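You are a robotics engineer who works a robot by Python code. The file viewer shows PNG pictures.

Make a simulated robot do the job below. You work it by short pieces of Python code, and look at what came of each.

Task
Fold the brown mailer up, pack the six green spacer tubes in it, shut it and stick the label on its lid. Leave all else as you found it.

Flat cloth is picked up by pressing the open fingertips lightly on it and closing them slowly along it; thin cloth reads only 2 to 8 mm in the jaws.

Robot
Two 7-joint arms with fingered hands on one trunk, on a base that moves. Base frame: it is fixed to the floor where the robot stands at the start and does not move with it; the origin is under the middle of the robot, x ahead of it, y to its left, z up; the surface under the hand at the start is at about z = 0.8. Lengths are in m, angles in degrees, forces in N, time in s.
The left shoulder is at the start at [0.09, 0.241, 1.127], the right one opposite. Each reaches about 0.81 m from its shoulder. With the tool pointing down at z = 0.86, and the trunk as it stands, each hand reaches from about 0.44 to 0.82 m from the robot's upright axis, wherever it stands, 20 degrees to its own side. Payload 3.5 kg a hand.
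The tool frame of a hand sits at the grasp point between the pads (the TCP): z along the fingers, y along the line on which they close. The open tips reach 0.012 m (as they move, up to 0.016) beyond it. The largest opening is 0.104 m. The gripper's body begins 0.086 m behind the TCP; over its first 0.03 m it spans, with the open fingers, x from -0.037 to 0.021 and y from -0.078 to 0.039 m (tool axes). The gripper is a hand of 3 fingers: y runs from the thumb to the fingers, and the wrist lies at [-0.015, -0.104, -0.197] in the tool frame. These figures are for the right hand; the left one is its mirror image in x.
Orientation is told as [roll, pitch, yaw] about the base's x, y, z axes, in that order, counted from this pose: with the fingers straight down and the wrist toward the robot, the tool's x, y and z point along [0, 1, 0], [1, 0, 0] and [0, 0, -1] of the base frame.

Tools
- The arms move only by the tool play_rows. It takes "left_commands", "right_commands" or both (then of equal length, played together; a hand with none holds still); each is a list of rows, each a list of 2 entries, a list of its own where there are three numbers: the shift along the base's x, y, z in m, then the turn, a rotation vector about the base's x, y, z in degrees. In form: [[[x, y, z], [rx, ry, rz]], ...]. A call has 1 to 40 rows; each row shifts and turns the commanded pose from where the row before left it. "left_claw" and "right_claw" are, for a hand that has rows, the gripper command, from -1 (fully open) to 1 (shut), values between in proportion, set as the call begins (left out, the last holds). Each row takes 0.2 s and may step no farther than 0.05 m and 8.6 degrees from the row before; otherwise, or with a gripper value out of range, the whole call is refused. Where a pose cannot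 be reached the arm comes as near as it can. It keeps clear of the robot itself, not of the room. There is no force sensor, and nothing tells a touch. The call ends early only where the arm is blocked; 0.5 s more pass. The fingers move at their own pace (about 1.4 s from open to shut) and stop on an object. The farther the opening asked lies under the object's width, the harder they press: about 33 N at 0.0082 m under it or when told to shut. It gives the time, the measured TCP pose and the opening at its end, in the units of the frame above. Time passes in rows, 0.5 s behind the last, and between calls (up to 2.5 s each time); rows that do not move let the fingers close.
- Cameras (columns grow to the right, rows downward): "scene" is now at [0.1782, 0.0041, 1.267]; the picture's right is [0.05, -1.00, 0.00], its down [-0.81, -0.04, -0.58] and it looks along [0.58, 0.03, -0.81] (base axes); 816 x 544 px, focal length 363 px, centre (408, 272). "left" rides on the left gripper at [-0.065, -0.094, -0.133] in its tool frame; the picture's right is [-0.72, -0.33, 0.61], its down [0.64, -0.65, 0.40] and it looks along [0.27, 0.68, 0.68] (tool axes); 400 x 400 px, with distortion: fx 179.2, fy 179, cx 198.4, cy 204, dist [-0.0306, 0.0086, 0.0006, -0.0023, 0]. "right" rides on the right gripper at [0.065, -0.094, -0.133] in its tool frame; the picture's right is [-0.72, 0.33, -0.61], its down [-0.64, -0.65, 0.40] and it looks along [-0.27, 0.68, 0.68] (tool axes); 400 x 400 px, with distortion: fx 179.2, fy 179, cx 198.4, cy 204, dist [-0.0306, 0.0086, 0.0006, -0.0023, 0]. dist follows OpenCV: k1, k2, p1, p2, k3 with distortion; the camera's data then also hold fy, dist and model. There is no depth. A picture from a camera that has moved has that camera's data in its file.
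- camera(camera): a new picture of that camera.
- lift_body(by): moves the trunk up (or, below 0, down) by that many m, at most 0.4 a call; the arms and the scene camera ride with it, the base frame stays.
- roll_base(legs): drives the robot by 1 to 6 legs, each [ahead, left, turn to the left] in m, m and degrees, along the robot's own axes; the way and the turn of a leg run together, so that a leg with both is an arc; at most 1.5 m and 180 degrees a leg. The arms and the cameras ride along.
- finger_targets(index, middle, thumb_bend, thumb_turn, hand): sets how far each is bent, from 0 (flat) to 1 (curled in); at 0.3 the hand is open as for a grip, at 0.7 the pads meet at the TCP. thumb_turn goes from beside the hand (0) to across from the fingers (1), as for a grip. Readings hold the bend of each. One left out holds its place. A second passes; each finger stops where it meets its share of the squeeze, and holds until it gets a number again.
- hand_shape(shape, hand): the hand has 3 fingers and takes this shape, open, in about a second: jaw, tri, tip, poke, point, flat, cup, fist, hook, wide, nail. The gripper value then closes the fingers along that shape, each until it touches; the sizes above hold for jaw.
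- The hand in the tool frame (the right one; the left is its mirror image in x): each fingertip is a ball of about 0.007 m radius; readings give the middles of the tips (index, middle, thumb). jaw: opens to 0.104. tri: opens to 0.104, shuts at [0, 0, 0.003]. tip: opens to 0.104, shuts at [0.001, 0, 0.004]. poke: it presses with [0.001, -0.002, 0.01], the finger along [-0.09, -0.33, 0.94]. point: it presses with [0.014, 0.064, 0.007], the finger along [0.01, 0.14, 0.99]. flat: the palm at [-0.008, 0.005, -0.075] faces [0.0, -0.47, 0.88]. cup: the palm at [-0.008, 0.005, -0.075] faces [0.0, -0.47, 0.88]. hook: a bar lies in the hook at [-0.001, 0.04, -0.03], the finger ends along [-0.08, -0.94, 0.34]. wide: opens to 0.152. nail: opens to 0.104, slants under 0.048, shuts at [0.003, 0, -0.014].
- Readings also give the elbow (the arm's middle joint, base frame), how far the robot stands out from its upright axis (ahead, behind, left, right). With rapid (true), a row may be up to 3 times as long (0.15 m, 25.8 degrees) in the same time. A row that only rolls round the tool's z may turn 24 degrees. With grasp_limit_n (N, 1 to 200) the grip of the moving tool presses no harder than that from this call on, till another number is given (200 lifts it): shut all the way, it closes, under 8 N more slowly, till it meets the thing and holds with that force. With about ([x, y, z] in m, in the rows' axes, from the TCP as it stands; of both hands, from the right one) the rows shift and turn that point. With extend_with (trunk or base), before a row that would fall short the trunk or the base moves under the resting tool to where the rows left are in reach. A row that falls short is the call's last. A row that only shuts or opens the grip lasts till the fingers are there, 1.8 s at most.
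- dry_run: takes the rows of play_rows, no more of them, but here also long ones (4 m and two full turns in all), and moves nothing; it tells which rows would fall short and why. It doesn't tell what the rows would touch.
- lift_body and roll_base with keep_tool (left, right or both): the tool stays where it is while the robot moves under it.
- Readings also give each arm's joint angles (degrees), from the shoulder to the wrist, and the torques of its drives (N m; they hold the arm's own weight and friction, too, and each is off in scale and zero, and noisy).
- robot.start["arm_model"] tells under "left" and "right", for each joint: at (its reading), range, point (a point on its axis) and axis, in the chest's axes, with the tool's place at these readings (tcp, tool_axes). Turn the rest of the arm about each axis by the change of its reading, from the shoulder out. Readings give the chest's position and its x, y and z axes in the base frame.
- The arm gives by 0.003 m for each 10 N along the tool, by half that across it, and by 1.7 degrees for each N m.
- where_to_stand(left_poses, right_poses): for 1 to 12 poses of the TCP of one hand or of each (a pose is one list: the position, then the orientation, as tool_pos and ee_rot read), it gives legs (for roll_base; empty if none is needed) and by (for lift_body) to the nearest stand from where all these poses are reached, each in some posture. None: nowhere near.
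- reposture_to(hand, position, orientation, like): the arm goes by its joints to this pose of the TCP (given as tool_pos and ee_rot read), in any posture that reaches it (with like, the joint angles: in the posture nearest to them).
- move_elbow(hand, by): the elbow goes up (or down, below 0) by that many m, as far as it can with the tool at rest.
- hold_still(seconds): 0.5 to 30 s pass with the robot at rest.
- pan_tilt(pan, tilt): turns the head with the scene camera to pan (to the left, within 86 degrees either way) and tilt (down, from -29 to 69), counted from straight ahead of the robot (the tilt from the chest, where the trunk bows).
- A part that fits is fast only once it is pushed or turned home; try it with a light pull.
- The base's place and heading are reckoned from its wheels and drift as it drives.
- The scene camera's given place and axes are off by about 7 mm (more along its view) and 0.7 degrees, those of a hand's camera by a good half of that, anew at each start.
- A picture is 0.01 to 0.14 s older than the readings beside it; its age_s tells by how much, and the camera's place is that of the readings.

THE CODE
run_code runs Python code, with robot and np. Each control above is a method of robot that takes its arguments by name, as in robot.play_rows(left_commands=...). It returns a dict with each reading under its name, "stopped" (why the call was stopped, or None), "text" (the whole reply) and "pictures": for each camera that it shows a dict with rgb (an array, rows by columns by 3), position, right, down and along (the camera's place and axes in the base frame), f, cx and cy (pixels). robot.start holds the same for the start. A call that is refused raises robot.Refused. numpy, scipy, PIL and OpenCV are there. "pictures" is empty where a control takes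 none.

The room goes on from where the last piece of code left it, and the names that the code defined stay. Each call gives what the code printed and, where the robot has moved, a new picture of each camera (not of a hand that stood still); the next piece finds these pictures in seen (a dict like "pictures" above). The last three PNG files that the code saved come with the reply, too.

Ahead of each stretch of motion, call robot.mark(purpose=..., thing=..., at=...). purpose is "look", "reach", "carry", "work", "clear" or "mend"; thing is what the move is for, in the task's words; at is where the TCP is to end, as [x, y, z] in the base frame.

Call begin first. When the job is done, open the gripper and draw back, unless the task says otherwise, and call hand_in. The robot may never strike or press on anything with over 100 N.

Request:
begin()

```text
The code runs in /workdir/runs/start0.
t: 0.0
left_tool_pos: [0.4441, 0.2497, 0.9657]
left_ee_rot: [0.0, 0.0, 0.1]
left_gripper_width: 0.1039
left_shape: jaw
left_bend: [0.3, 0.3, 0.3, 0.97]
left_fingertips: [[-0.0061, 0.058, 0.003], [0.0112, 0.0584, 0.0035], [0.0, -0.0588, 0.0025]]
left_joint angles: [49.4, 44.2, -17.9, 139.8, 47.6, -115.0, 48.1]
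left_joint torques: [6.49, 4.35, 3.75, 1.01, -0.51, 0.25, 0.08]
left_elbow: [0.2508, 0.4426, 0.9692]
right_tool_pos: [0.4589, -0.1099, 0.9339]
right_ee_rot: [0.0, 0.0, -0.1]
right_gripper_width: 0.1034
right_shape: jaw
right_bend: [0.3, 0.3, 0.3, 0.97]
right_fingertips: [[0.0062, 0.0578, 0.0033], [-0.0113, 0.0588, 0.0038], [0.0001, -0.058, 0.0016]]
right_joint angles: [67.9, 28.8, -54.2, 132.0, 36.5, -115.1, 70.0]
right_joint torques: [8.2, 0.32, 3.21, 2.05, -0.75, 0.35, 0.1]
right_elbow: [0.3285, -0.3656, 0.9894]
trunk travel left (down, up): [-0.225, 0.529]
robot x, y, heading: [0.003, -0.0008, -0.2]
stands out: [0.535, 0.24, 0.518, 0.437]
chest position: [0.0709, 0.001, 1.1306]
chest axes: [[0.9807, 0.0, -0.1953], [0.0, 1.0, 0.0], [0.1953, 0.0, 0.9807]]
head pan, tilt: [3.1, 54.2]
at 0 s; pictures: scene, right, left
```

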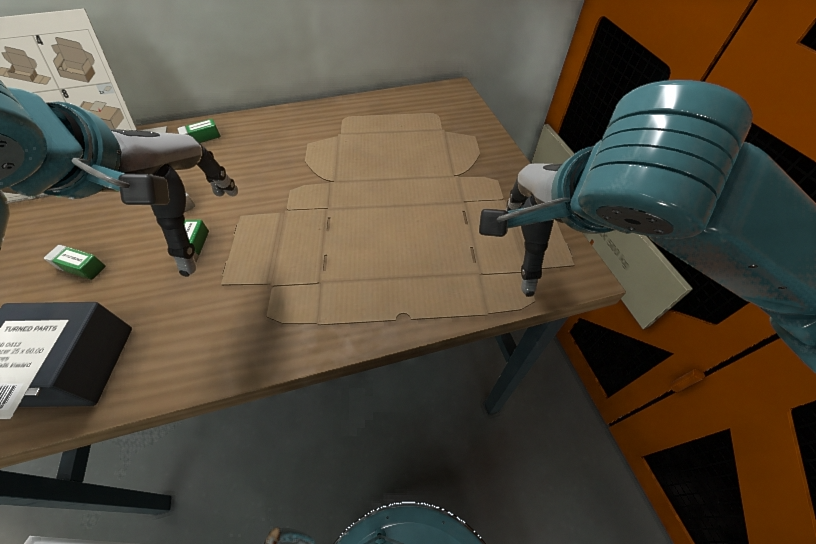

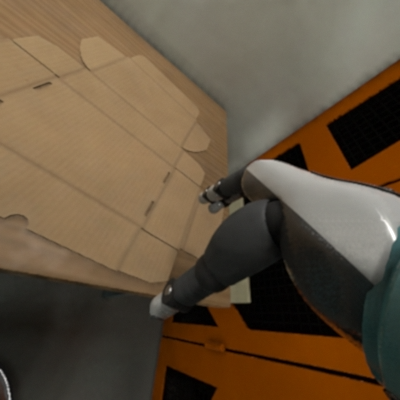

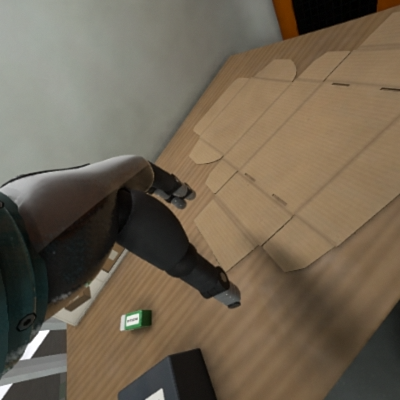

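```python
import numpy as np, cv2, json
from PIL import Image
st=robot.start
print(st.keys())
for k,v in st['pictures'].items():
    print(k,{a:(b if a!='rgb' else b.shape) for a,b in v.items()})
print(st['arm_model'])
def save(img,name,s=1,box=None):
    im=Image.fromarray(img)
    if box: im=im.crop(box)
    if s!=1: im=im.resize((int(im.width*s),int(im.height*s)),Image.LANCZOS)
    im.save(name)
save(st['pictures']['scene']['rgb'],'a.png',4,(200,90,600,340))
save(st['pictures']['scene']['rgb'],'b.png',4,(0,0,280,300))
import os; print(os.getcwd(), os.listdir('.'))
```

```text
dict_keys(['stopped', 'text', 't', 'left_tool_pos', 'left_ee_rot', 'left_gripper_width', 'left_shape', 'left_bend', 'left_fingertips', 'left_joint angles', 'left_joint torques', 'left_elbow', 'right_tool_pos', 'right_ee_rot', 'right_gripper_width', 'right_shape', 'right_bend', 'right_fingertips', 'right_joint angles', 'right_joint torques', 'right_elbow', 'trunk travel left (down, up)', 'robot x, y, heading', 'stands out', 'chest position', 'chest axes', 'head pan, tilt', 'pictures', 'arm_model'])
scene {'position': array([0.1782, 0.0041, 1.267 ]), 'right': array([ 0.0536, -0.9986,  0.    ]), 'down': array([-0.8104, -0.0435, -0.5843]), 'along': array([ 0.5835,  0.0313, -0.8115]), 'f': 362.6, 'cx': 408.0, 'cy': 272.0, 'age_s': 0.014, 'rgb': (544, 816, 3)}
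right {'position': array([ 0.3664, -0.0455,  1.0652]), 'right': array([ 0.3276, -0.7188,  0.6132]), 'down': array([-0.6531, -0.6413, -0.4027]), 'along': array([ 0.6828, -0.2686, -0.6794]), 'f': 179.2, 'cx': 198.4, 'cy': 204.0, 'fy': 179.0, 'dist': array([-0.0306,  0.0086,  0.0006, -0.0023,  0.    ]), 'model': 'radial', 'age_s': 0.041, 'rgb': (400, 400, 3)}
left {'position': array([0.3504, 0.1851, 1.099 ]), 'right': array([-0.3263, -0.719 , -0.6135]), 'down': array([-0.6529,  0.6409, -0.4037]), 'along': array([ 0.6835,  0.2688, -0.6785]), 'f': 179.2, 'cx': 198.4, 'cy': 204.0, 'fy': 179.0, 'dist': array([-0.0306,  0.0086,  0.0006, -0.0023,  0.    ]), 'model': 'radial', 'age_s': 0.04, 'rgb': (400, 400, 3)}
{'left': {'at': [49.39, 44.19, -17.85, 139.82, 47.6, -114.96, 48.06], 'range': [[-66.0, 170.0], [-23.0, 147.0], [-147.0, 147.0], [2.0, 144.0], [-164.0, 164.0], [-115.0, 115.0], [-172.0, 172.0]], 'point': [[0.02, 0.1735, 0.0], [0.02, 0.2405, 0.0], [0.0693, 0.3036, -0.0422], [0.2066, 0.4444, -0.124], [0.2418, 0.3925, -0.0545], [0.2585, 0.2648, 0.0842], [0.2995, 0.2648, 0.0476]], 'axis': [[0.0, -1.0, 0.0], [0.6509, 0.0, 0.7592], [-0.5443, -0.6971, 0.4667], [0.3042, -0.6825, -0.6646], [-0.0884, 0.6744, -0.733], [-0.4952, -0.6683, -0.5551], [-0.7462, 0.0, 0.6657]], 'slides': [False, False, False, False, False, False, False], 'tcp': [0.3995, 0.2497, -0.0888], 'tool_axes': [[0.0001, 1.0, 0.0], [0.9807, -0.0001, 0.1953], [0.1953, 0.0, -0.9807]]}, 'right': {'at': [67.85, 28.84, -54.22, 132.02, 36.45, -115.1, 69.96], 'range': [[-66.0, 170.0], [-23.0, 147.0], [-147.0, 147.0], [2.0, 144.0], [-164.0, 164.0], [-115.0, 115.0], [-172.0, 172.0]], 'point': [[0.02, -0.1735, 0.0], [0.02, -0.2405, 0.0], [0.0934, -0.2842, -0.0299], [0.2814, -0.3656, -0.0883], [0.3002, -0.2864, -0.042], [0.2793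, -0.1253, 0.0553], [0.3204, -0.1253, 0.0186]], 'axis': [[0.0, -1.0, 0.0], [-0.377, 0.0, -0.9262], [0.8113, -0.4824, -0.3302], [0.0447, -0.5121, 0.8578], [-0.1101, 0.8509, 0.5137], [0.6259, -0.3422, 0.7008], [0.7459, 0.0001, -0.6661]], 'slides': [False, False, False, False, False, False, False], 'tcp': [0.4202, -0.1102, -0.1179], 'tool_axes': [[-0.0004, 1.0, -0.0003], [0.9808, 0.0004, 0.1948], [0.1948, -0.0002, -0.9808]]}}
/workdir/runs/start0 ['now.json', '.link', '.new', 'a.png', '.mark', '.shown', 'printed.txt', 'pics', 'b.png']
at 0 s; pictures: a.png, b.png
```

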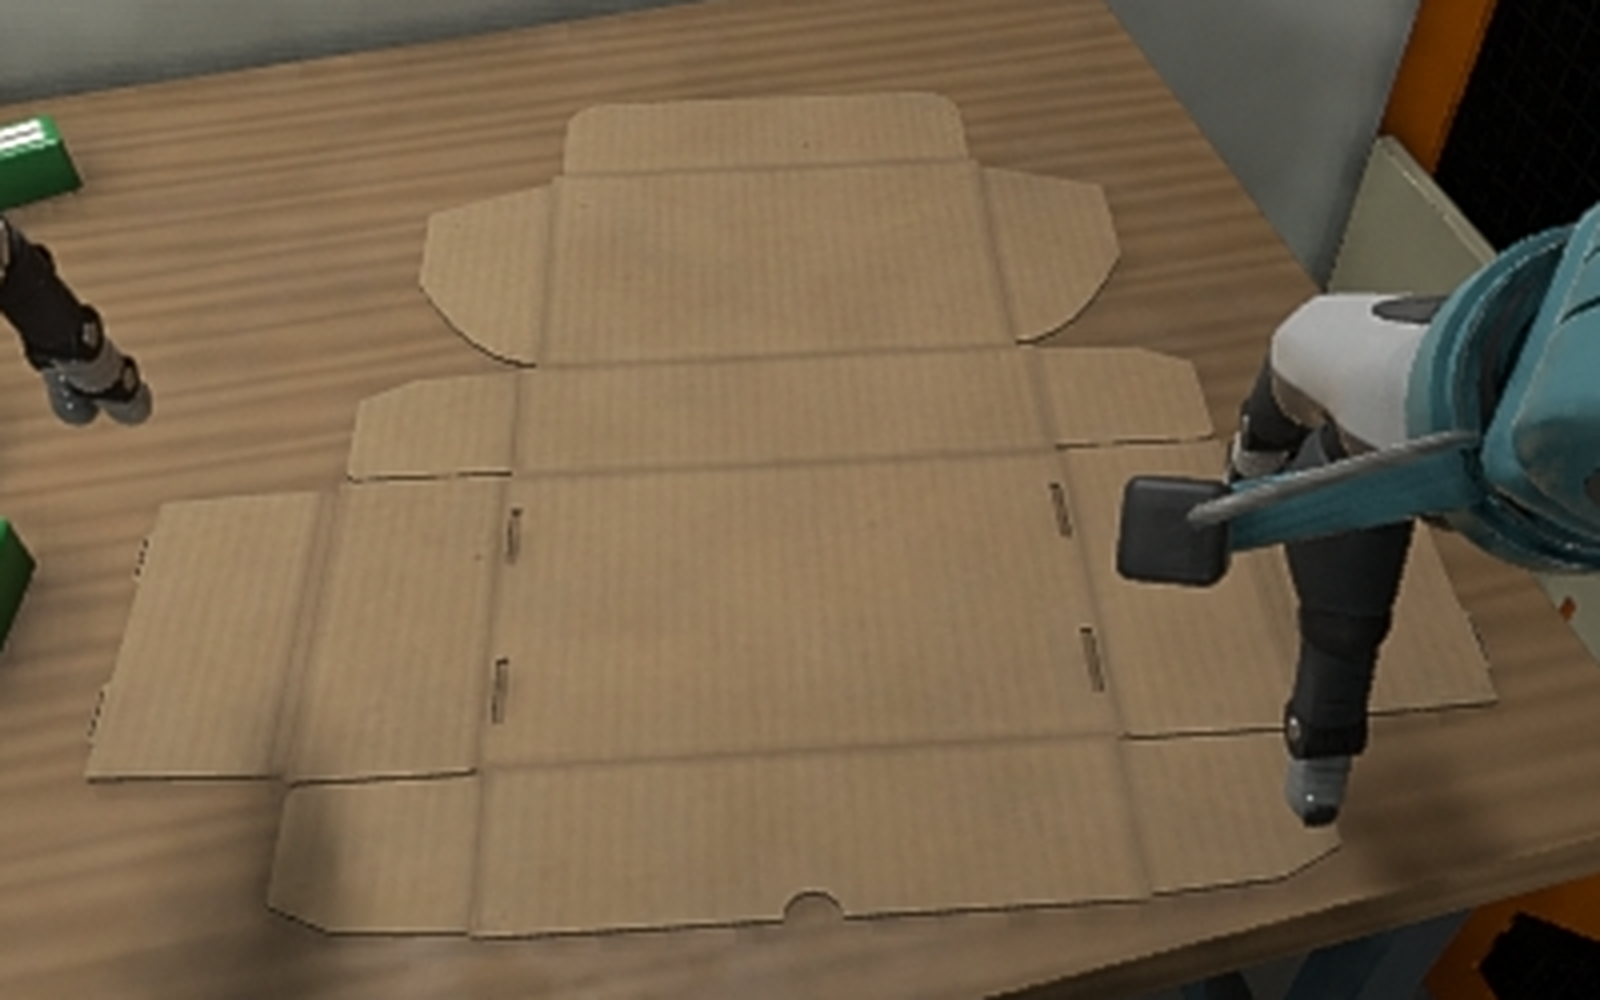

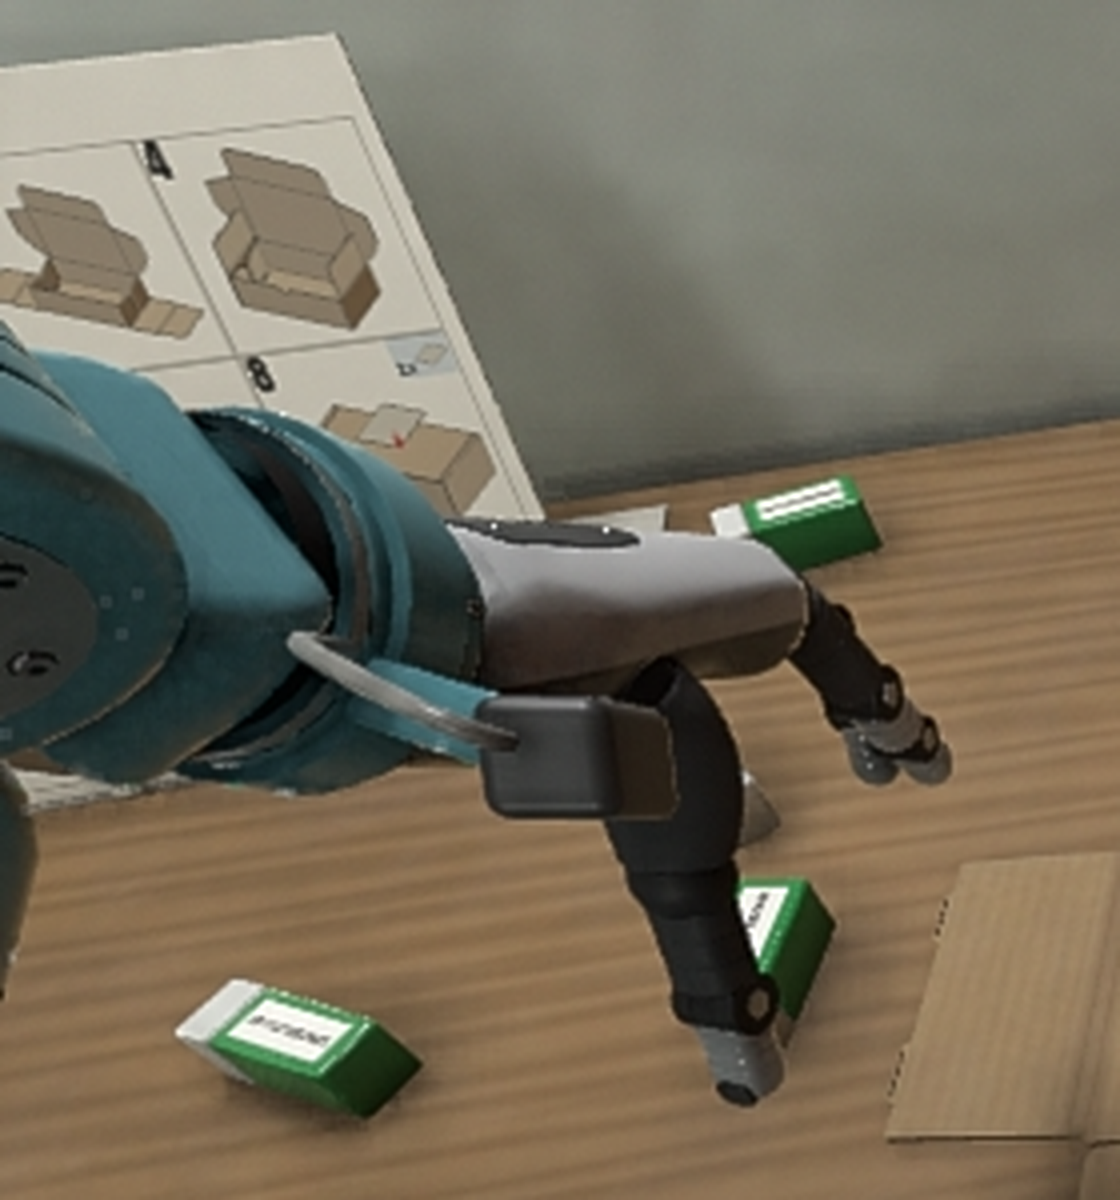

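```python
robot.mark(purpose="look",thing="spacer tubes, label and folding sheet",at=[0.4441,0.2497,0.9657])
r=robot.pan_tilt(pan=42,tilt=40)
print(r['text'])
P1=r['pictures']
print(P1.keys())
```

```text
t: 1.4
left_tool_pos: [0.4441, 0.2497, 0.9657]
left_ee_rot: [0.0, 0.0, 0.1]
left_gripper_width: 0.1039
left_shape: jaw
left_bend: [0.3, 0.3, 0.3, 0.97]
left_fingertips: [[-0.0061, 0.058, 0.003], [0.0112, 0.0584, 0.0035], [0.0, -0.0588, 0.0025]]
left_joint angles: [49.4, 44.2, -17.9, 139.8, 47.6, -115.0, 48.1]
left_joint torques: [6.46, 4.36, 3.48, 0.99, -0.43, 0.26, 0.08]
left_elbow: [0.2508, 0.4426, 0.9692]
right_tool_pos: [0.4589, -0.11, 0.9339]
right_ee_rot: [0.0, 0.0, -0.1]
right_gripper_width: 0.1034
right_shape: jaw
right_bend: [0.3, 0.3, 0.3, 0.97]
right_fingertips: [[0.0062, 0.0578, 0.0033], [-0.0113, 0.0588, 0.0038], [0.0001, -0.058, 0.0016]]
right_joint angles: [67.9, 28.8, -54.2, 132.0, 36.5, -115.1, 70.0]
right_joint torques: [8.35, 0.36, 3.19, 2.0, -0.74, 0.33, 0.12]
right_elbow: [0.3318, -0.3636, 0.993]
trunk travel left (down, up): [-0.225, 0.529]
robot x, y, heading: [0.003, -0.0008, -0.2]
stands out: [0.535, 0.24, 0.518, 0.437]
chest position: [0.0709, 0.001, 1.1306]
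chest axes: [[0.9807, 0.0, -0.1953], [0.0, 1.0, 0.0], [0.1953, 0.0, 0.9807]]
head pan, tilt: [42.0, 40.0]
dict_keys([])
at 1 s; pictures: scene
```

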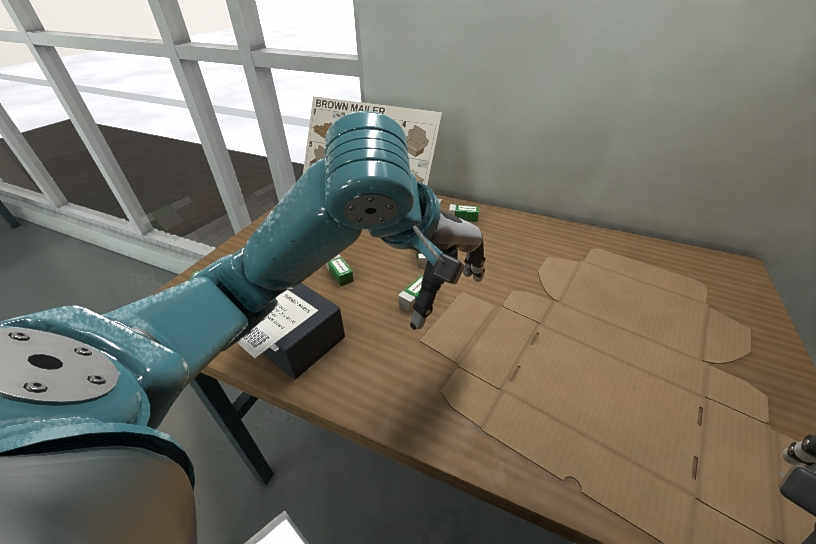

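```python
def proj(c,P):
    P=np.atleast_2d(np.array(P,float)); d=P-c['position']
    x=d@c['right']; y=d@c['down']; z=d@c['along']
    x=x/z; y=y/z
    if 'dist' in c:
        k1,k2,p1,p2,k3=c['dist']; r2=x*x+y*y
        rad=1+k1*r2+k2*r2*r2+k3*r2**3
        x,y=x*rad+2*p1*x*y+p2*(r2+2*x*x), y*rad+p1*(r2+2*y*y)+2*p2*x*y
    u=c['f']*x+c['cx']; v=c.get('fy',c['f'])*y+c['cy']
    u=np.where(z>0.01,u,-1e4)
    return np.stack([u,v],-1)
def ray(c,u,v):
    if 'dist' in c:
        K=np.array([[c['f'],0,c['cx']],[0,c['fy'],c['cy']],[0,0,1]])
        x,y=cv2.undistortPoints(np.array([[[u,v]]],float),K,np.array(c['dist']))[0,0]
    else: x,y=(u-c['cx'])/c['f'],(v-c['cy'])/c['f']
    d=x*c['right']+y*c['down']+c['along']; return d/np.linalg.norm(d)
def onz(c,u,v,z):
    d=ray(c,u,v); return c['position']+d*(z-c['position'][2])/d[2]
def tri(obs):
    A=np.zeros((3,3));b=np.zeros(3)
    for c,u,v in obs:
        d=ray(c,u,v);M=np.eye(3)-np.outer(d,d);A+=M;b+=M@c['position']
    p=np.linalg.solve(A,b)
    return p,[np.round(proj(c,p)[0]-[u,v],1) for c,u,v in obs]
def topview(c,z,xr,yr,res=0.0007,grid=0.05,name=None):
    xs=np.arange(xr[1],xr[0],-res); ys=np.arange(yr[1],yr[0],-res)
    X,Y=np.meshgrid(xs,ys,indexing='ij')
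    uv=proj(c,np.stack([X.ravel(),Y.ravel(),np.full(X.size,z)],1)).reshape(*X.shape,2).astype(np.float32)
    im=cv2.remap(c['rgb'],uv[...,0]-0.5*0,uv[...,1],cv2.INTER_CUBIC)
    if grid:
        for x in np.arange(np.ceil(xr[0]/grid)*grid,xr[1],grid):
            i=int(round((xr[1]-x)/res)); cv2.putText(im,'%.2f'%x,(0,i),0,0.45,(255,255,0),1)
            for y in np.arange(np.ceil(yr[0]/grid)*grid,yr[1],grid):
                j=int(round((yr[1]-y)/res)); cv2.drawMarker(im,(j,i),(0,255,255),cv2.MARKER_CROSS,7,1)
        for y in np.arange(np.ceil(yr[0]/grid)*grid,yr[1],grid):
            j=int(round((yr[1]-y)/res)); cv2.putText(im,'%.2f'%y,(j-15,12),0,0.45,(255,255,0),1)
    if name: Image.fromarray(im).save(name)
    return im
S0=st['pictures']['scene'];L0=st['pictures']['left'];R0=st['pictures']['right']
S1=seen['scene']
topview(S0,0.8,(0.35,1.0),(-0.4,0.45),name='a.png')
topview(S1,0.8,(0.35,1.0),(-0.4,0.45),name='b.png')
a=topview(L0,0.8,(0.35,1.0),(-0.4,0.45),res=0.001);b=topview(R0,0.8,(0.35,1.0),(-0.4,0.45),res=0.001)
Image.fromarray(np.hstack([a,b])).save('c.png')
```

```text
at 1 s; pictures: a.png, b.png, c.png
```

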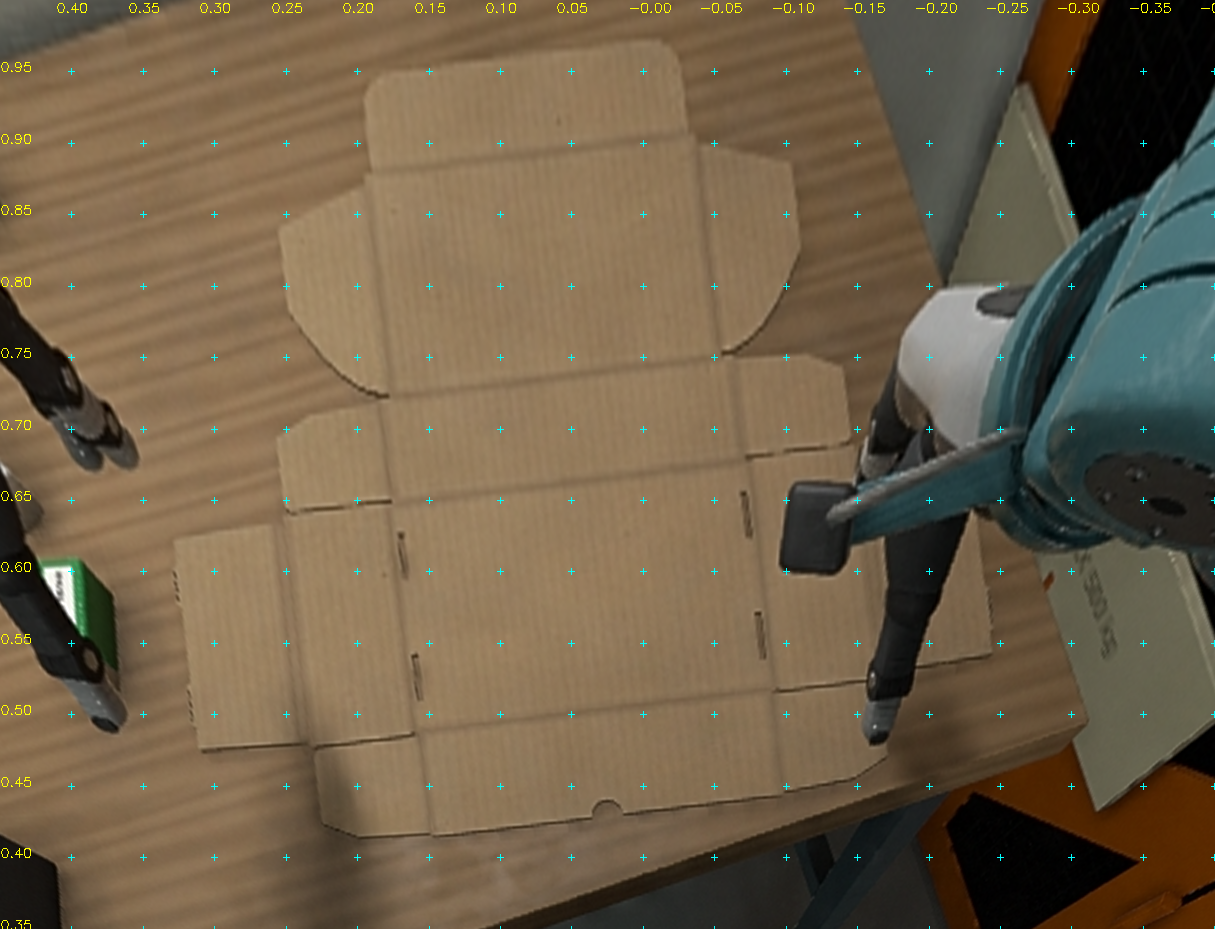

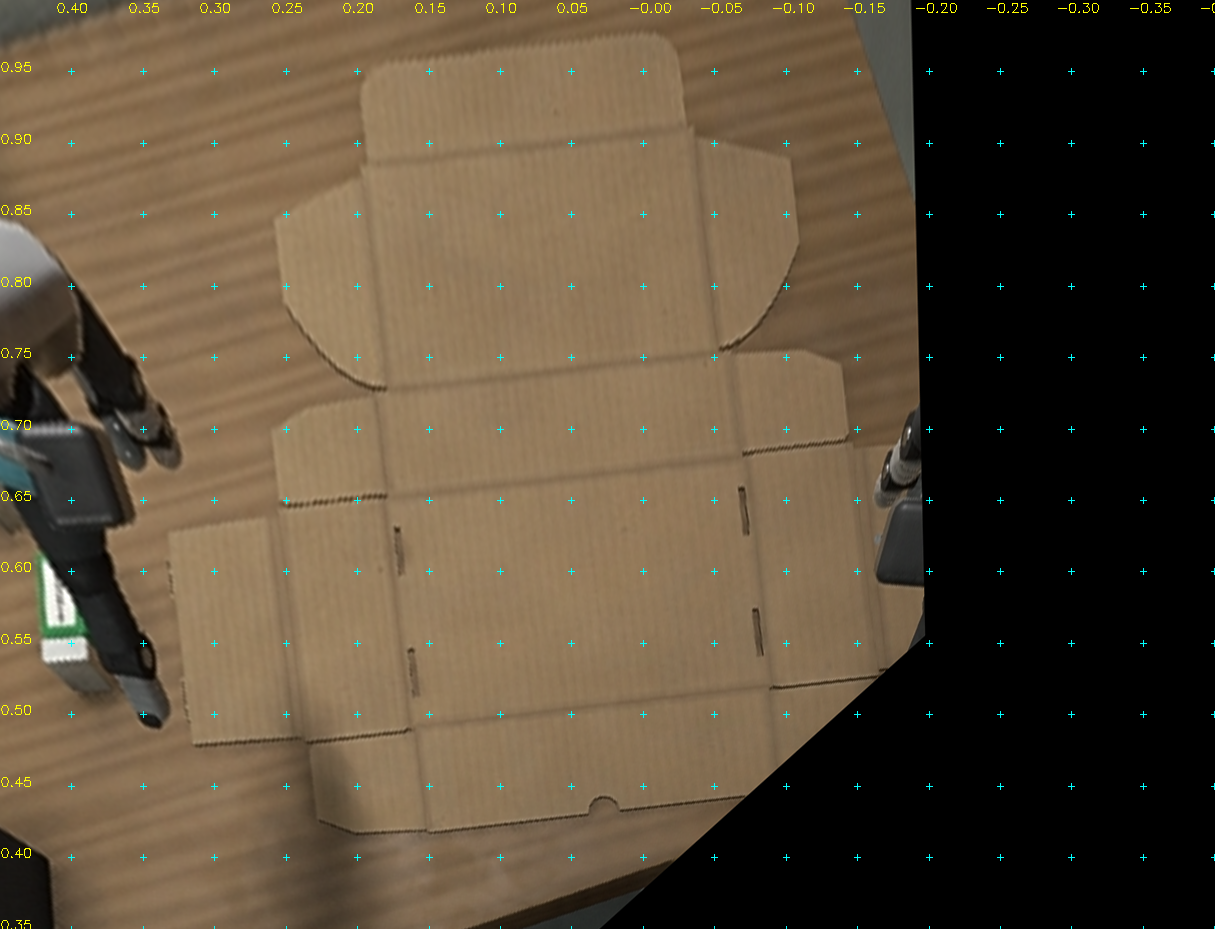

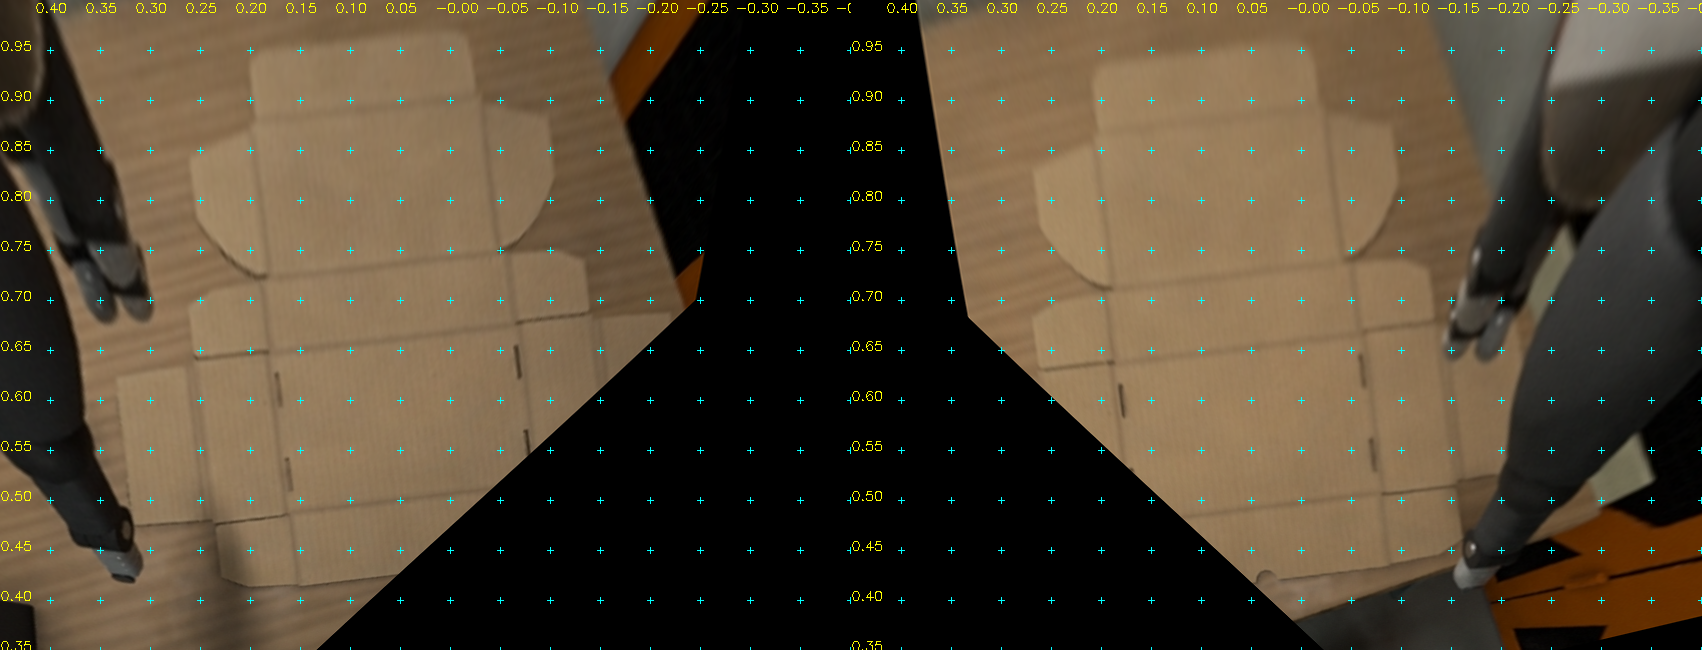

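```python
save(S0['rgb'],'a.png',10,(215,195,345,330))
save(S1['rgb'],'b.png',7,(410,235,640,440))
save(L0['rgb'],'c.png',7,(180,90,340,290))
```

```text
at 1 s; pictures: a.png, b.png, c.png
```

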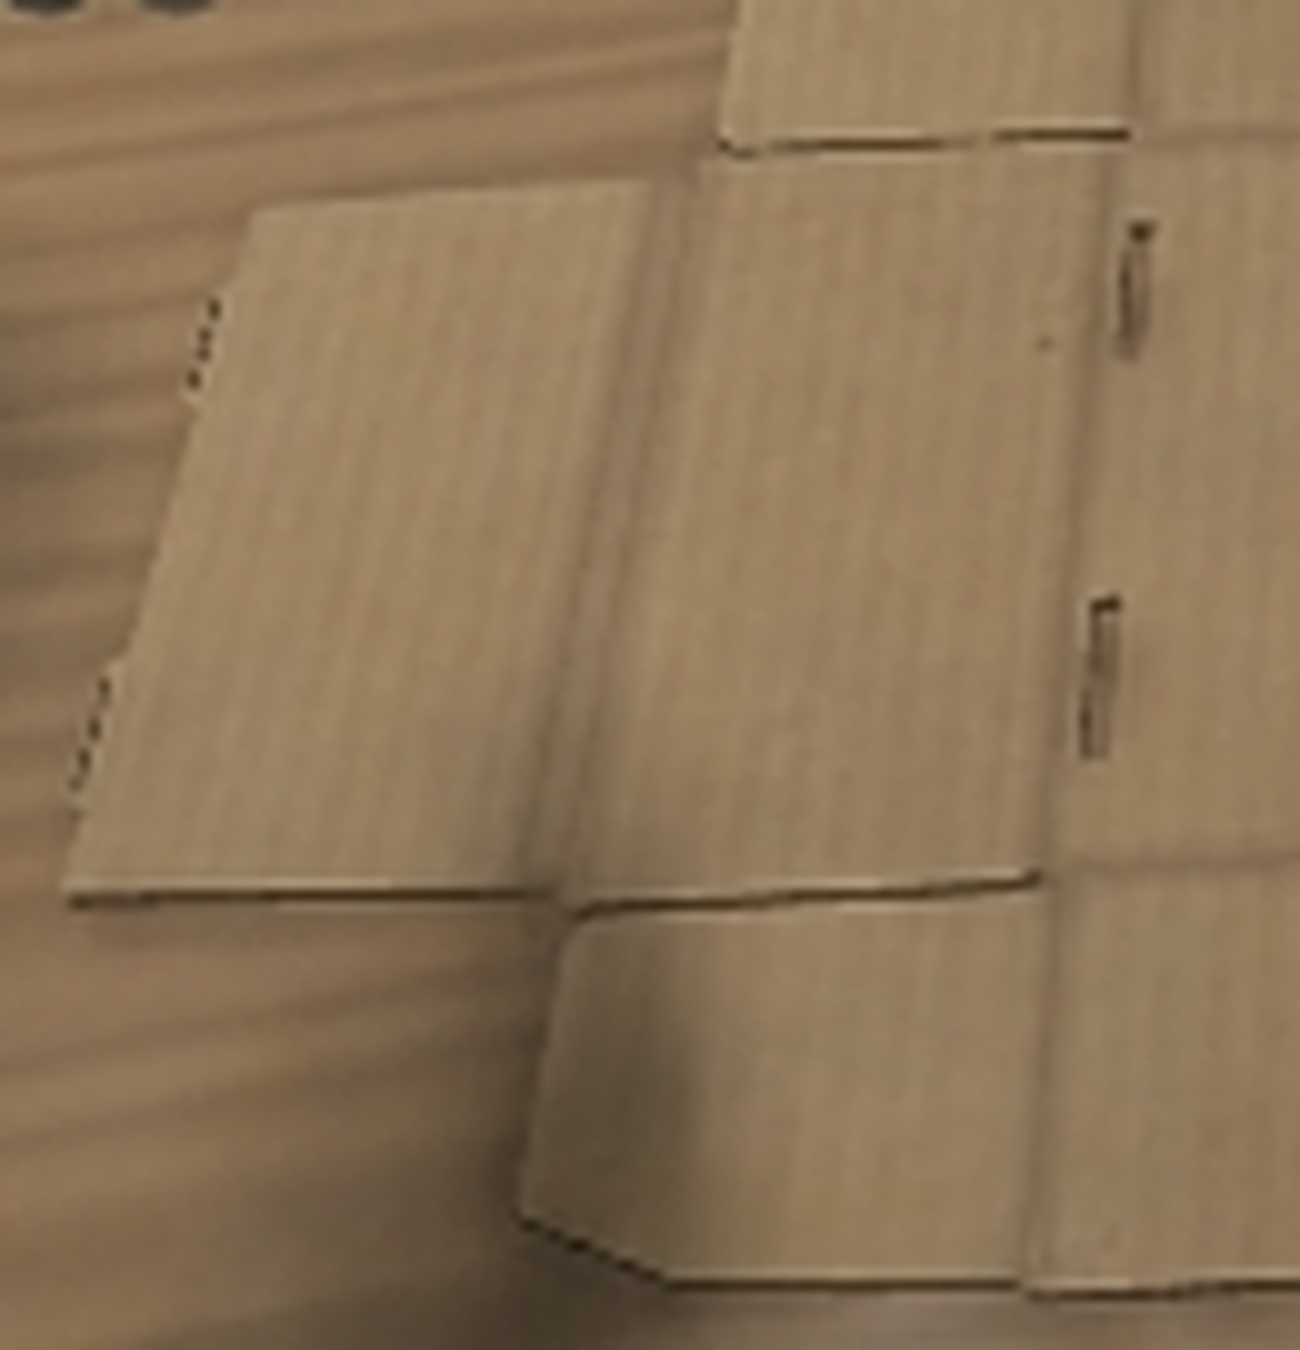

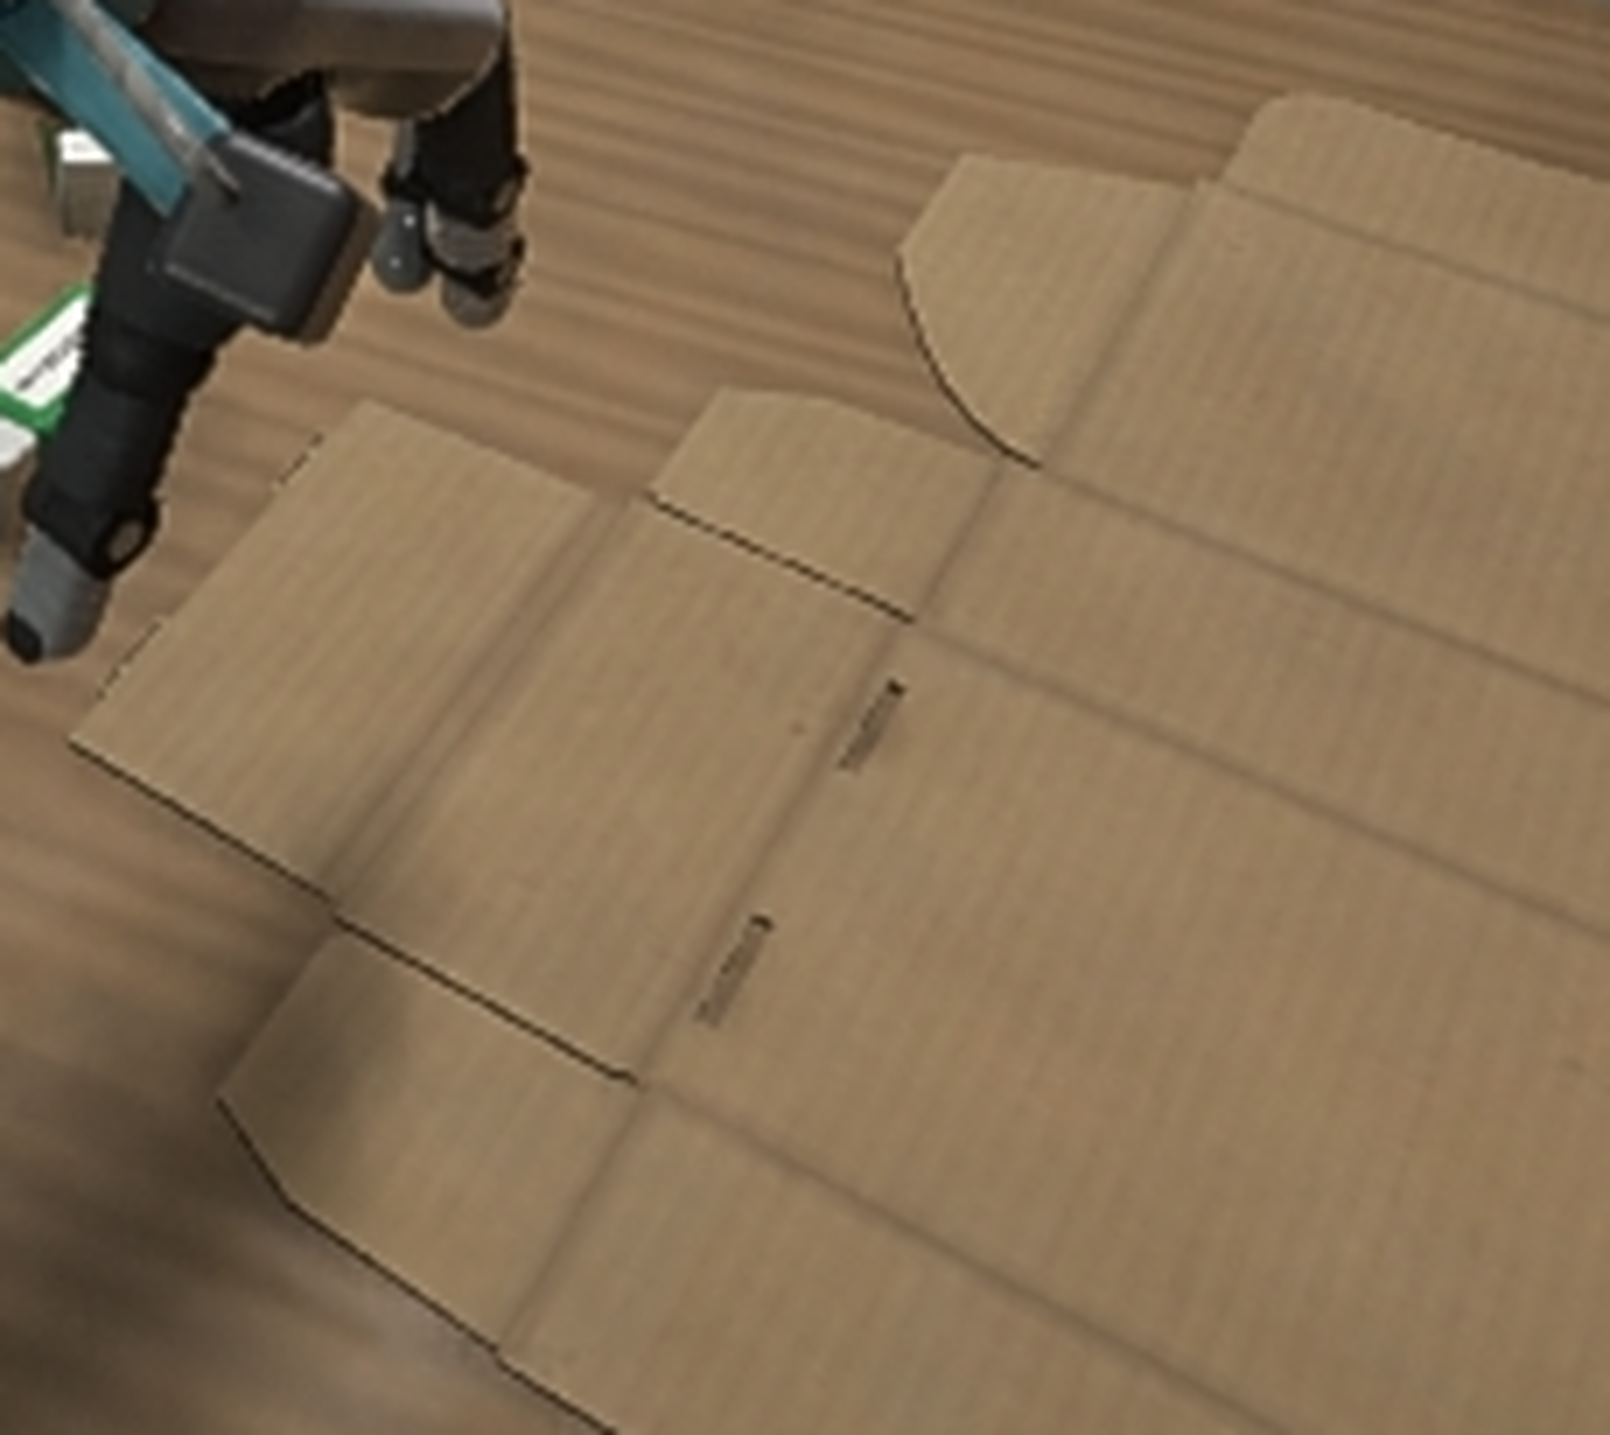

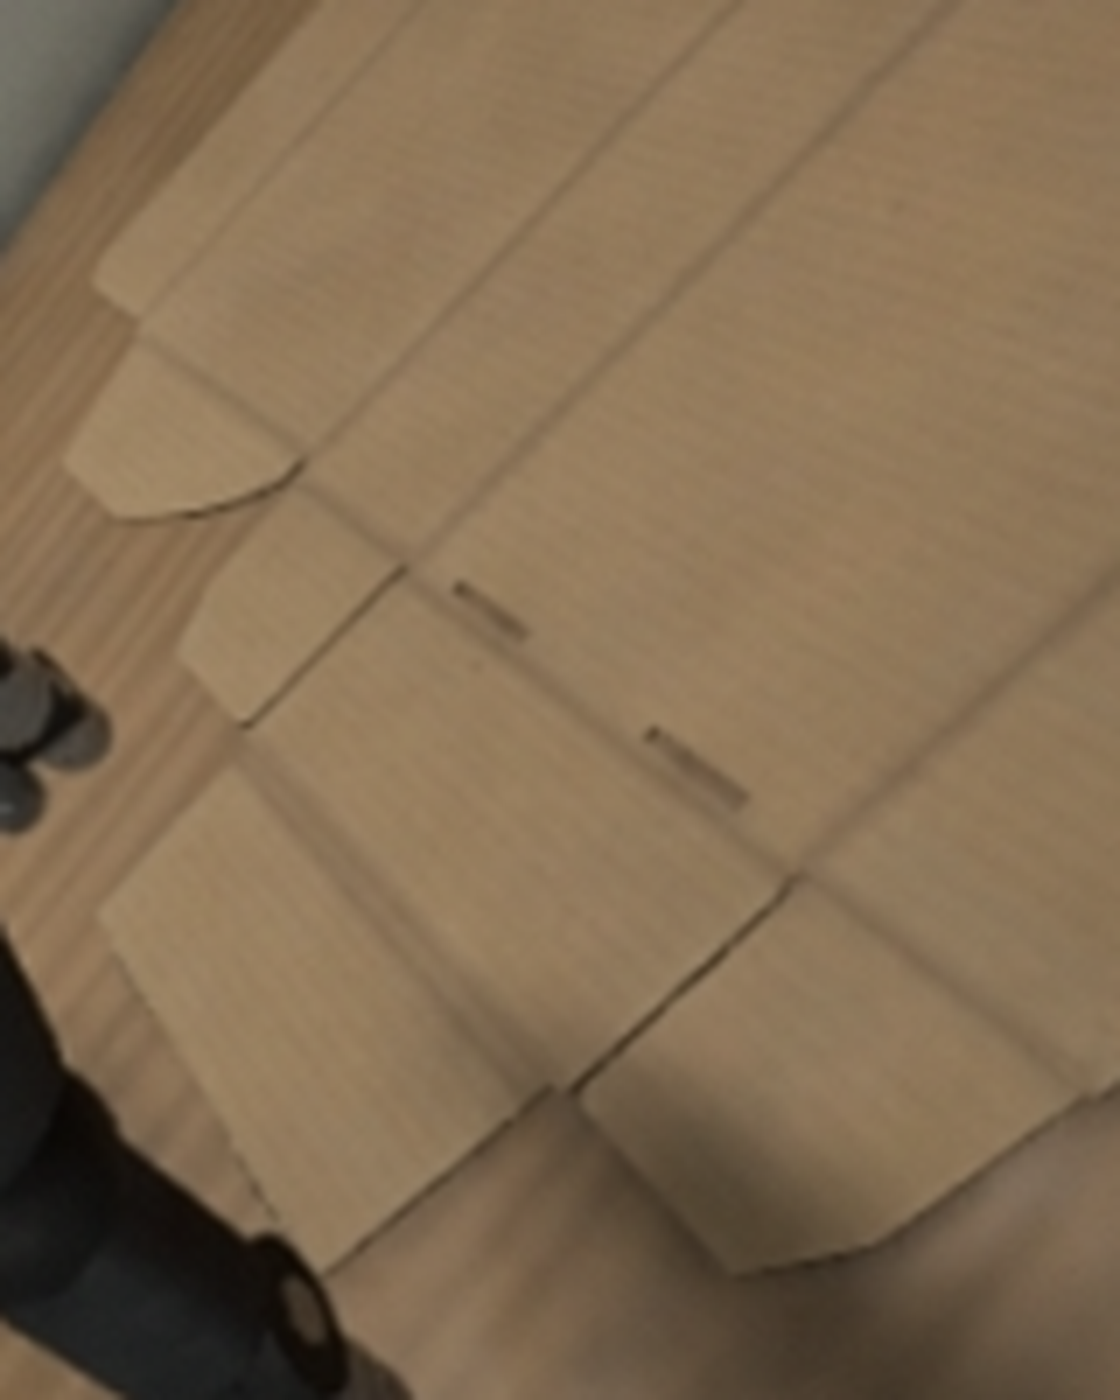

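```python
from scipy.spatial.transform import Rotation as Rot
R00=np.array([[0,1,0],[1,0,0],[0,0,-1.]]).T
def Rm(rpy): return Rot.from_euler('xyz',rpy,degrees=True).as_matrix()@R00
def rpy_of(R): return Rot.from_matrix(R@R00.T).as_euler('xyz',degrees=True)
def tips(r,h):
    return np.array(r[h+'_tool_pos'])+np.array(r[h+'_fingertips'])@Rm(r[h+'_ee_rot']).T
def crop(c,center,half,s,pts=(),rad=None,lines=()):
    u0,v0=int(center[0]-half[0]),int(center[1]-half[1])
    im=np.array(Image.fromarray(c['rgb']).crop((u0,v0,u0+2*half[0],v0+2*half[1])).resize((2*half[0]*s,2*half[1]*s),Image.BICUBIC))
    f=lambda q:(int(round(((q[0]-u0+0.5)*s-0.5)*8)),int(round(((q[1]-v0+0.5)*s-0.5)*8)))
    for p in pts:
        q=proj(c,p)[0]
        if q[0]<-1000: continue
        rr=3 if rad is None else rad*c['f']/((p-c['position'])@c['along'])*s
        cv2.circle(im,f(q),int(rr*8),(255,0,0),1,cv2.LINE_AA,3)
    for a,b in lines:
        q=proj(c,np.linspace(a,b,8))
        if (q[:,0]<-1000).any() or np.abs(q).max()>3000: continue
        for i in range(7): cv2.line(im,f(q[i]),f(q[i+1]),(0,255,255),1,cv2.LINE_AA,3)
    return im
ims=[]
for c,h in [(S0,'left'),(S0,'right'),(S1,'left'),(L0,'left'),(R0,'right')]:
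    T=tips(st,h); row=[]
    for k in (0,2):
        q=proj(c,T[k])[0]; print(h,k,q.round(1))
        row.append(crop(c,q,(20,20),8,T,0.007))
    ims.append(np.vstack(row))
Image.fromarray(np.hstack(ims)).save('a.png')
import inspect
print([m for m in dir(robot) if not m.startswith('_')])
print(open('now.json').read()[:300])
```

```text
left 0 [226.5 194.2]
left 2 [181.7 271. ]
right 0 [505.7 215.3]
right 2 [522.4 290.3]
left 0 [472.5 280.6]
left 2 [412.3 326.5]
left 0 [191.6 198.5]
left 2 [232.3 301.6]
right 0 [205.8 198.4]
right 2 [165.6 301.8]
['Refused', 'start']
{"scene": "pics/003_scene", "right": "pics/003_right", "left": "pics/003_left"}
at 1 s; pictures: a.png
```

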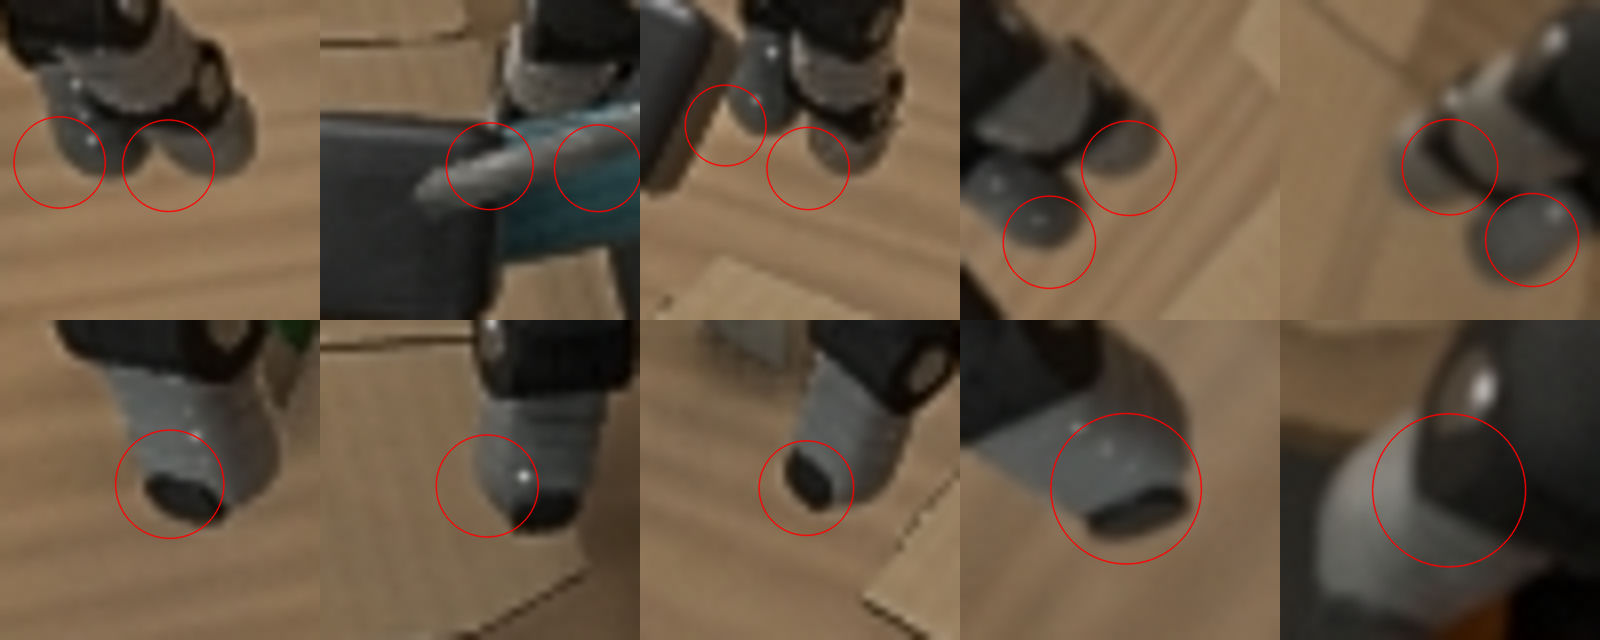

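```python
from scipy.optimize import least_squares
res=0.0007; xr=(0.35,1.0); yr=(-0.4,0.45)
def tvg(c):
    g=topview(c,0.8,xr,yr,grid=0).astype(np.float32); g=g[...,1]
    return cv2.GaussianBlur(g,(0,0),1.8)
TV={k:tvg(c) for k,c in dict(S0=S0,S1=S1,L0=L0,R0=R0).items()}
CAM=dict(S0=S0,S1=S1,L0=L0,R0=R0)
feat=[(403,555),(417,677),(746,514),(760,635),(607,808),(202,749),(176,540),(315,745),(413,734),(322,824),(360,836),(432,834),(288,513),(391,501),(277,437),(388,396),(280,228),(366,180),(725,351),(793,163),(694,137),(847,443),(746,454),(776,690),(782,795),(838,366),(370,82),(672,48),(287,290)]
obs=[]
for i,(j0,i0) in enumerate(feat):
    w=26
    t=TV['S0'][i0-w:i0+w+1,j0-w:j0+w+1]
    for k in TV:
        s=26
        if i0-w-s<0: s=i0-w
        A=TV[k][i0-w-s:i0+w+s+1,j0-w-s:j0+w+s+1]
        m=cv2.matchTemplate(A,t,cv2.TM_CCOEFF_NORMED)
        a,b=np.unravel_index(m.argmax(),m.shape)
        if m.max()<0.78 or a in(0,2*s) or b in (0,2*s): continue
        da=0.5*(m[a-1,b]-m[a+1,b])/(m[a-1,b]-2*m[a,b]+m[a+1,b]); db=0.5*(m[a,b-1]-m[a,b+1])/(m[a,b-1]-2*m[a,b]+m[a,b+1])
        P=np.array([xr[1]-(i0+a-s+da)*res,yr[1]-(j0+b-s+db)*res,0.8])
        obs.append((i,k,proj(CAM[k],P)[0]))
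print(len(obs),{k:sum(o[1]==k for o in obs) for k in TV})
def corr(c,d):
    B=np.stack([c['right'],c['down'],c['along']],1)
    U,_,Vt=np.linalg.svd(B);B=U@Vt
    B2=B@Rot.from_rotvec(d[3:]).as_matrix()
    o=dict(c);o['position']=c['position']+B@d[:3];o['right'],o['down'],o['along']=B2.T
    return o
TL=tips(st,'left');TR=tips(st,'right')
# ball centres read off the enlarged crops (offset in px from the predicted place)
tipobs=[('S0',TL[0],(5.4,-3.7)),('S0',TL[1],(5.0,-3.7)),('S0',TL[2],(5.3,-2.8)),('S0',TR[2],(4.8,-1.3)),('S1',TL[0],(4.6,-4.2)),('S1',TL[1],(4.6,-3.8)),('S1',TL[2],(4.2,-3.0)),
        ('L0',TL[0],(-2.0,-3.3)),('L0',TL[1],(-1.8,-4.0)),('R0',TR[0],(-2.0,0.0)),('R0',TR[1],(-2.0,0))]
tipobs=[(k,P,proj(CAM[k],P)[0]+np.array(d)) for k,P,d in tipobs]
ci=dict(S0=0,S1=0,L0=1,R0=2)
sig=np.array([[.004,.004,.006,.007,.007,.007],[.0023,.0023,.003,.004,.004,.004],[.0023,.0023,.003,.004,.004,.004]])
def fres(p):
    D=p[:18].reshape(3,6);z=p[18];X=p[19:].reshape(-1,2)
    C={k:corr(CAM[k],D[ci[k]]) for k in CAM}
    r=[(proj(C[k],[*X[i],z])[0]-uv)/0.4 for i,k,uv in obs]
    r+=[(proj(C[k],P)[0]-uv)/1.2 for k,P,uv in tipobs]
    return np.concatenate(r+[(D/sig).ravel()])
X0=np.array([[xr[1]-i*res,yr[1]-j*res] for j,i in feat])
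sol=least_squares(fres,np.r_[np.zeros(18),0.8,X0.ravel()],loss='soft_l1',x_scale=0.003)
DC=sol.x[:18].reshape(3,6);print(DC[:,:3].round(4),np.degrees(DC[:,3:]).round(2),sol.x[18])
print(np.abs(sol.fun[:2*len(obs)]).mean()*0.4, (sol.fun[2*len(obs):-18]*1.2).round(1))
cov=np.linalg.inv(sol.jac.T@sol.jac);print('sd z',cov[18,18]**.5)
XF=sol.x[19:].reshape(-1,2);print(XF.round(4))
```

```text
99 {'S0': 29, 'S1': 27, 'L0': 24, 'R0': 19}
[[-0.0028  0.0027  0.0006]
 [ 0.0007  0.0039 -0.0025]
 [ 0.0024 -0.0005  0.0036]] [[-0.21 -0.39  0.06]
 [-0.05  0.27 -0.05]
 [-0.13  0.12  0.14]] 0.8028643757489585
0.1476565238876074 [-0.5  0.4 -0.1  0.4  0.4 -0.9  0.6 -2.6  0.1  0.8 -0.   0.4  0.7 -0.6
  0.6 -0.1  0.5  0.6 -0.4 -0.1 -0.1  0. ]
sd z 0.003509225181104157
[[ 0.6017  0.1724]
 [ 0.5179  0.1625]
 [ 0.6295 -0.0643]
 [ 0.5466 -0.0742]
 [ 0.4275  0.031 ]
 [ 0.4681  0.3118]
 [ 0.6127  0.3305]
 [ 0.4708  0.2335]
 [ 0.4784  0.1655]
 [ 0.4161  0.2285]
 [ 0.4079  0.2022]
 [ 0.4091  0.1522]
 [ 0.631   0.2526]
 [ 0.6391  0.1811]
 [ 0.6834  0.2603]
 [ 0.7116  0.1831]
 [ 0.8271  0.2584]
 [ 0.8598  0.1987]
 [ 0.7415 -0.0494]
 [ 0.8697 -0.0956]
 [ 0.8879 -0.0275]
 [ 0.6776 -0.1335]
 [ 0.6707 -0.0641]
 [ 0.5086 -0.0853]
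 [ 0.4362 -0.089 ]
 [ 0.7308 -0.127 ]
 [ 0.927   0.196 ]
 [ 0.9488 -0.0121]
 [ 0.7844  0.2534]]
at 1 s; pictures: none, as the robot has not moved
```

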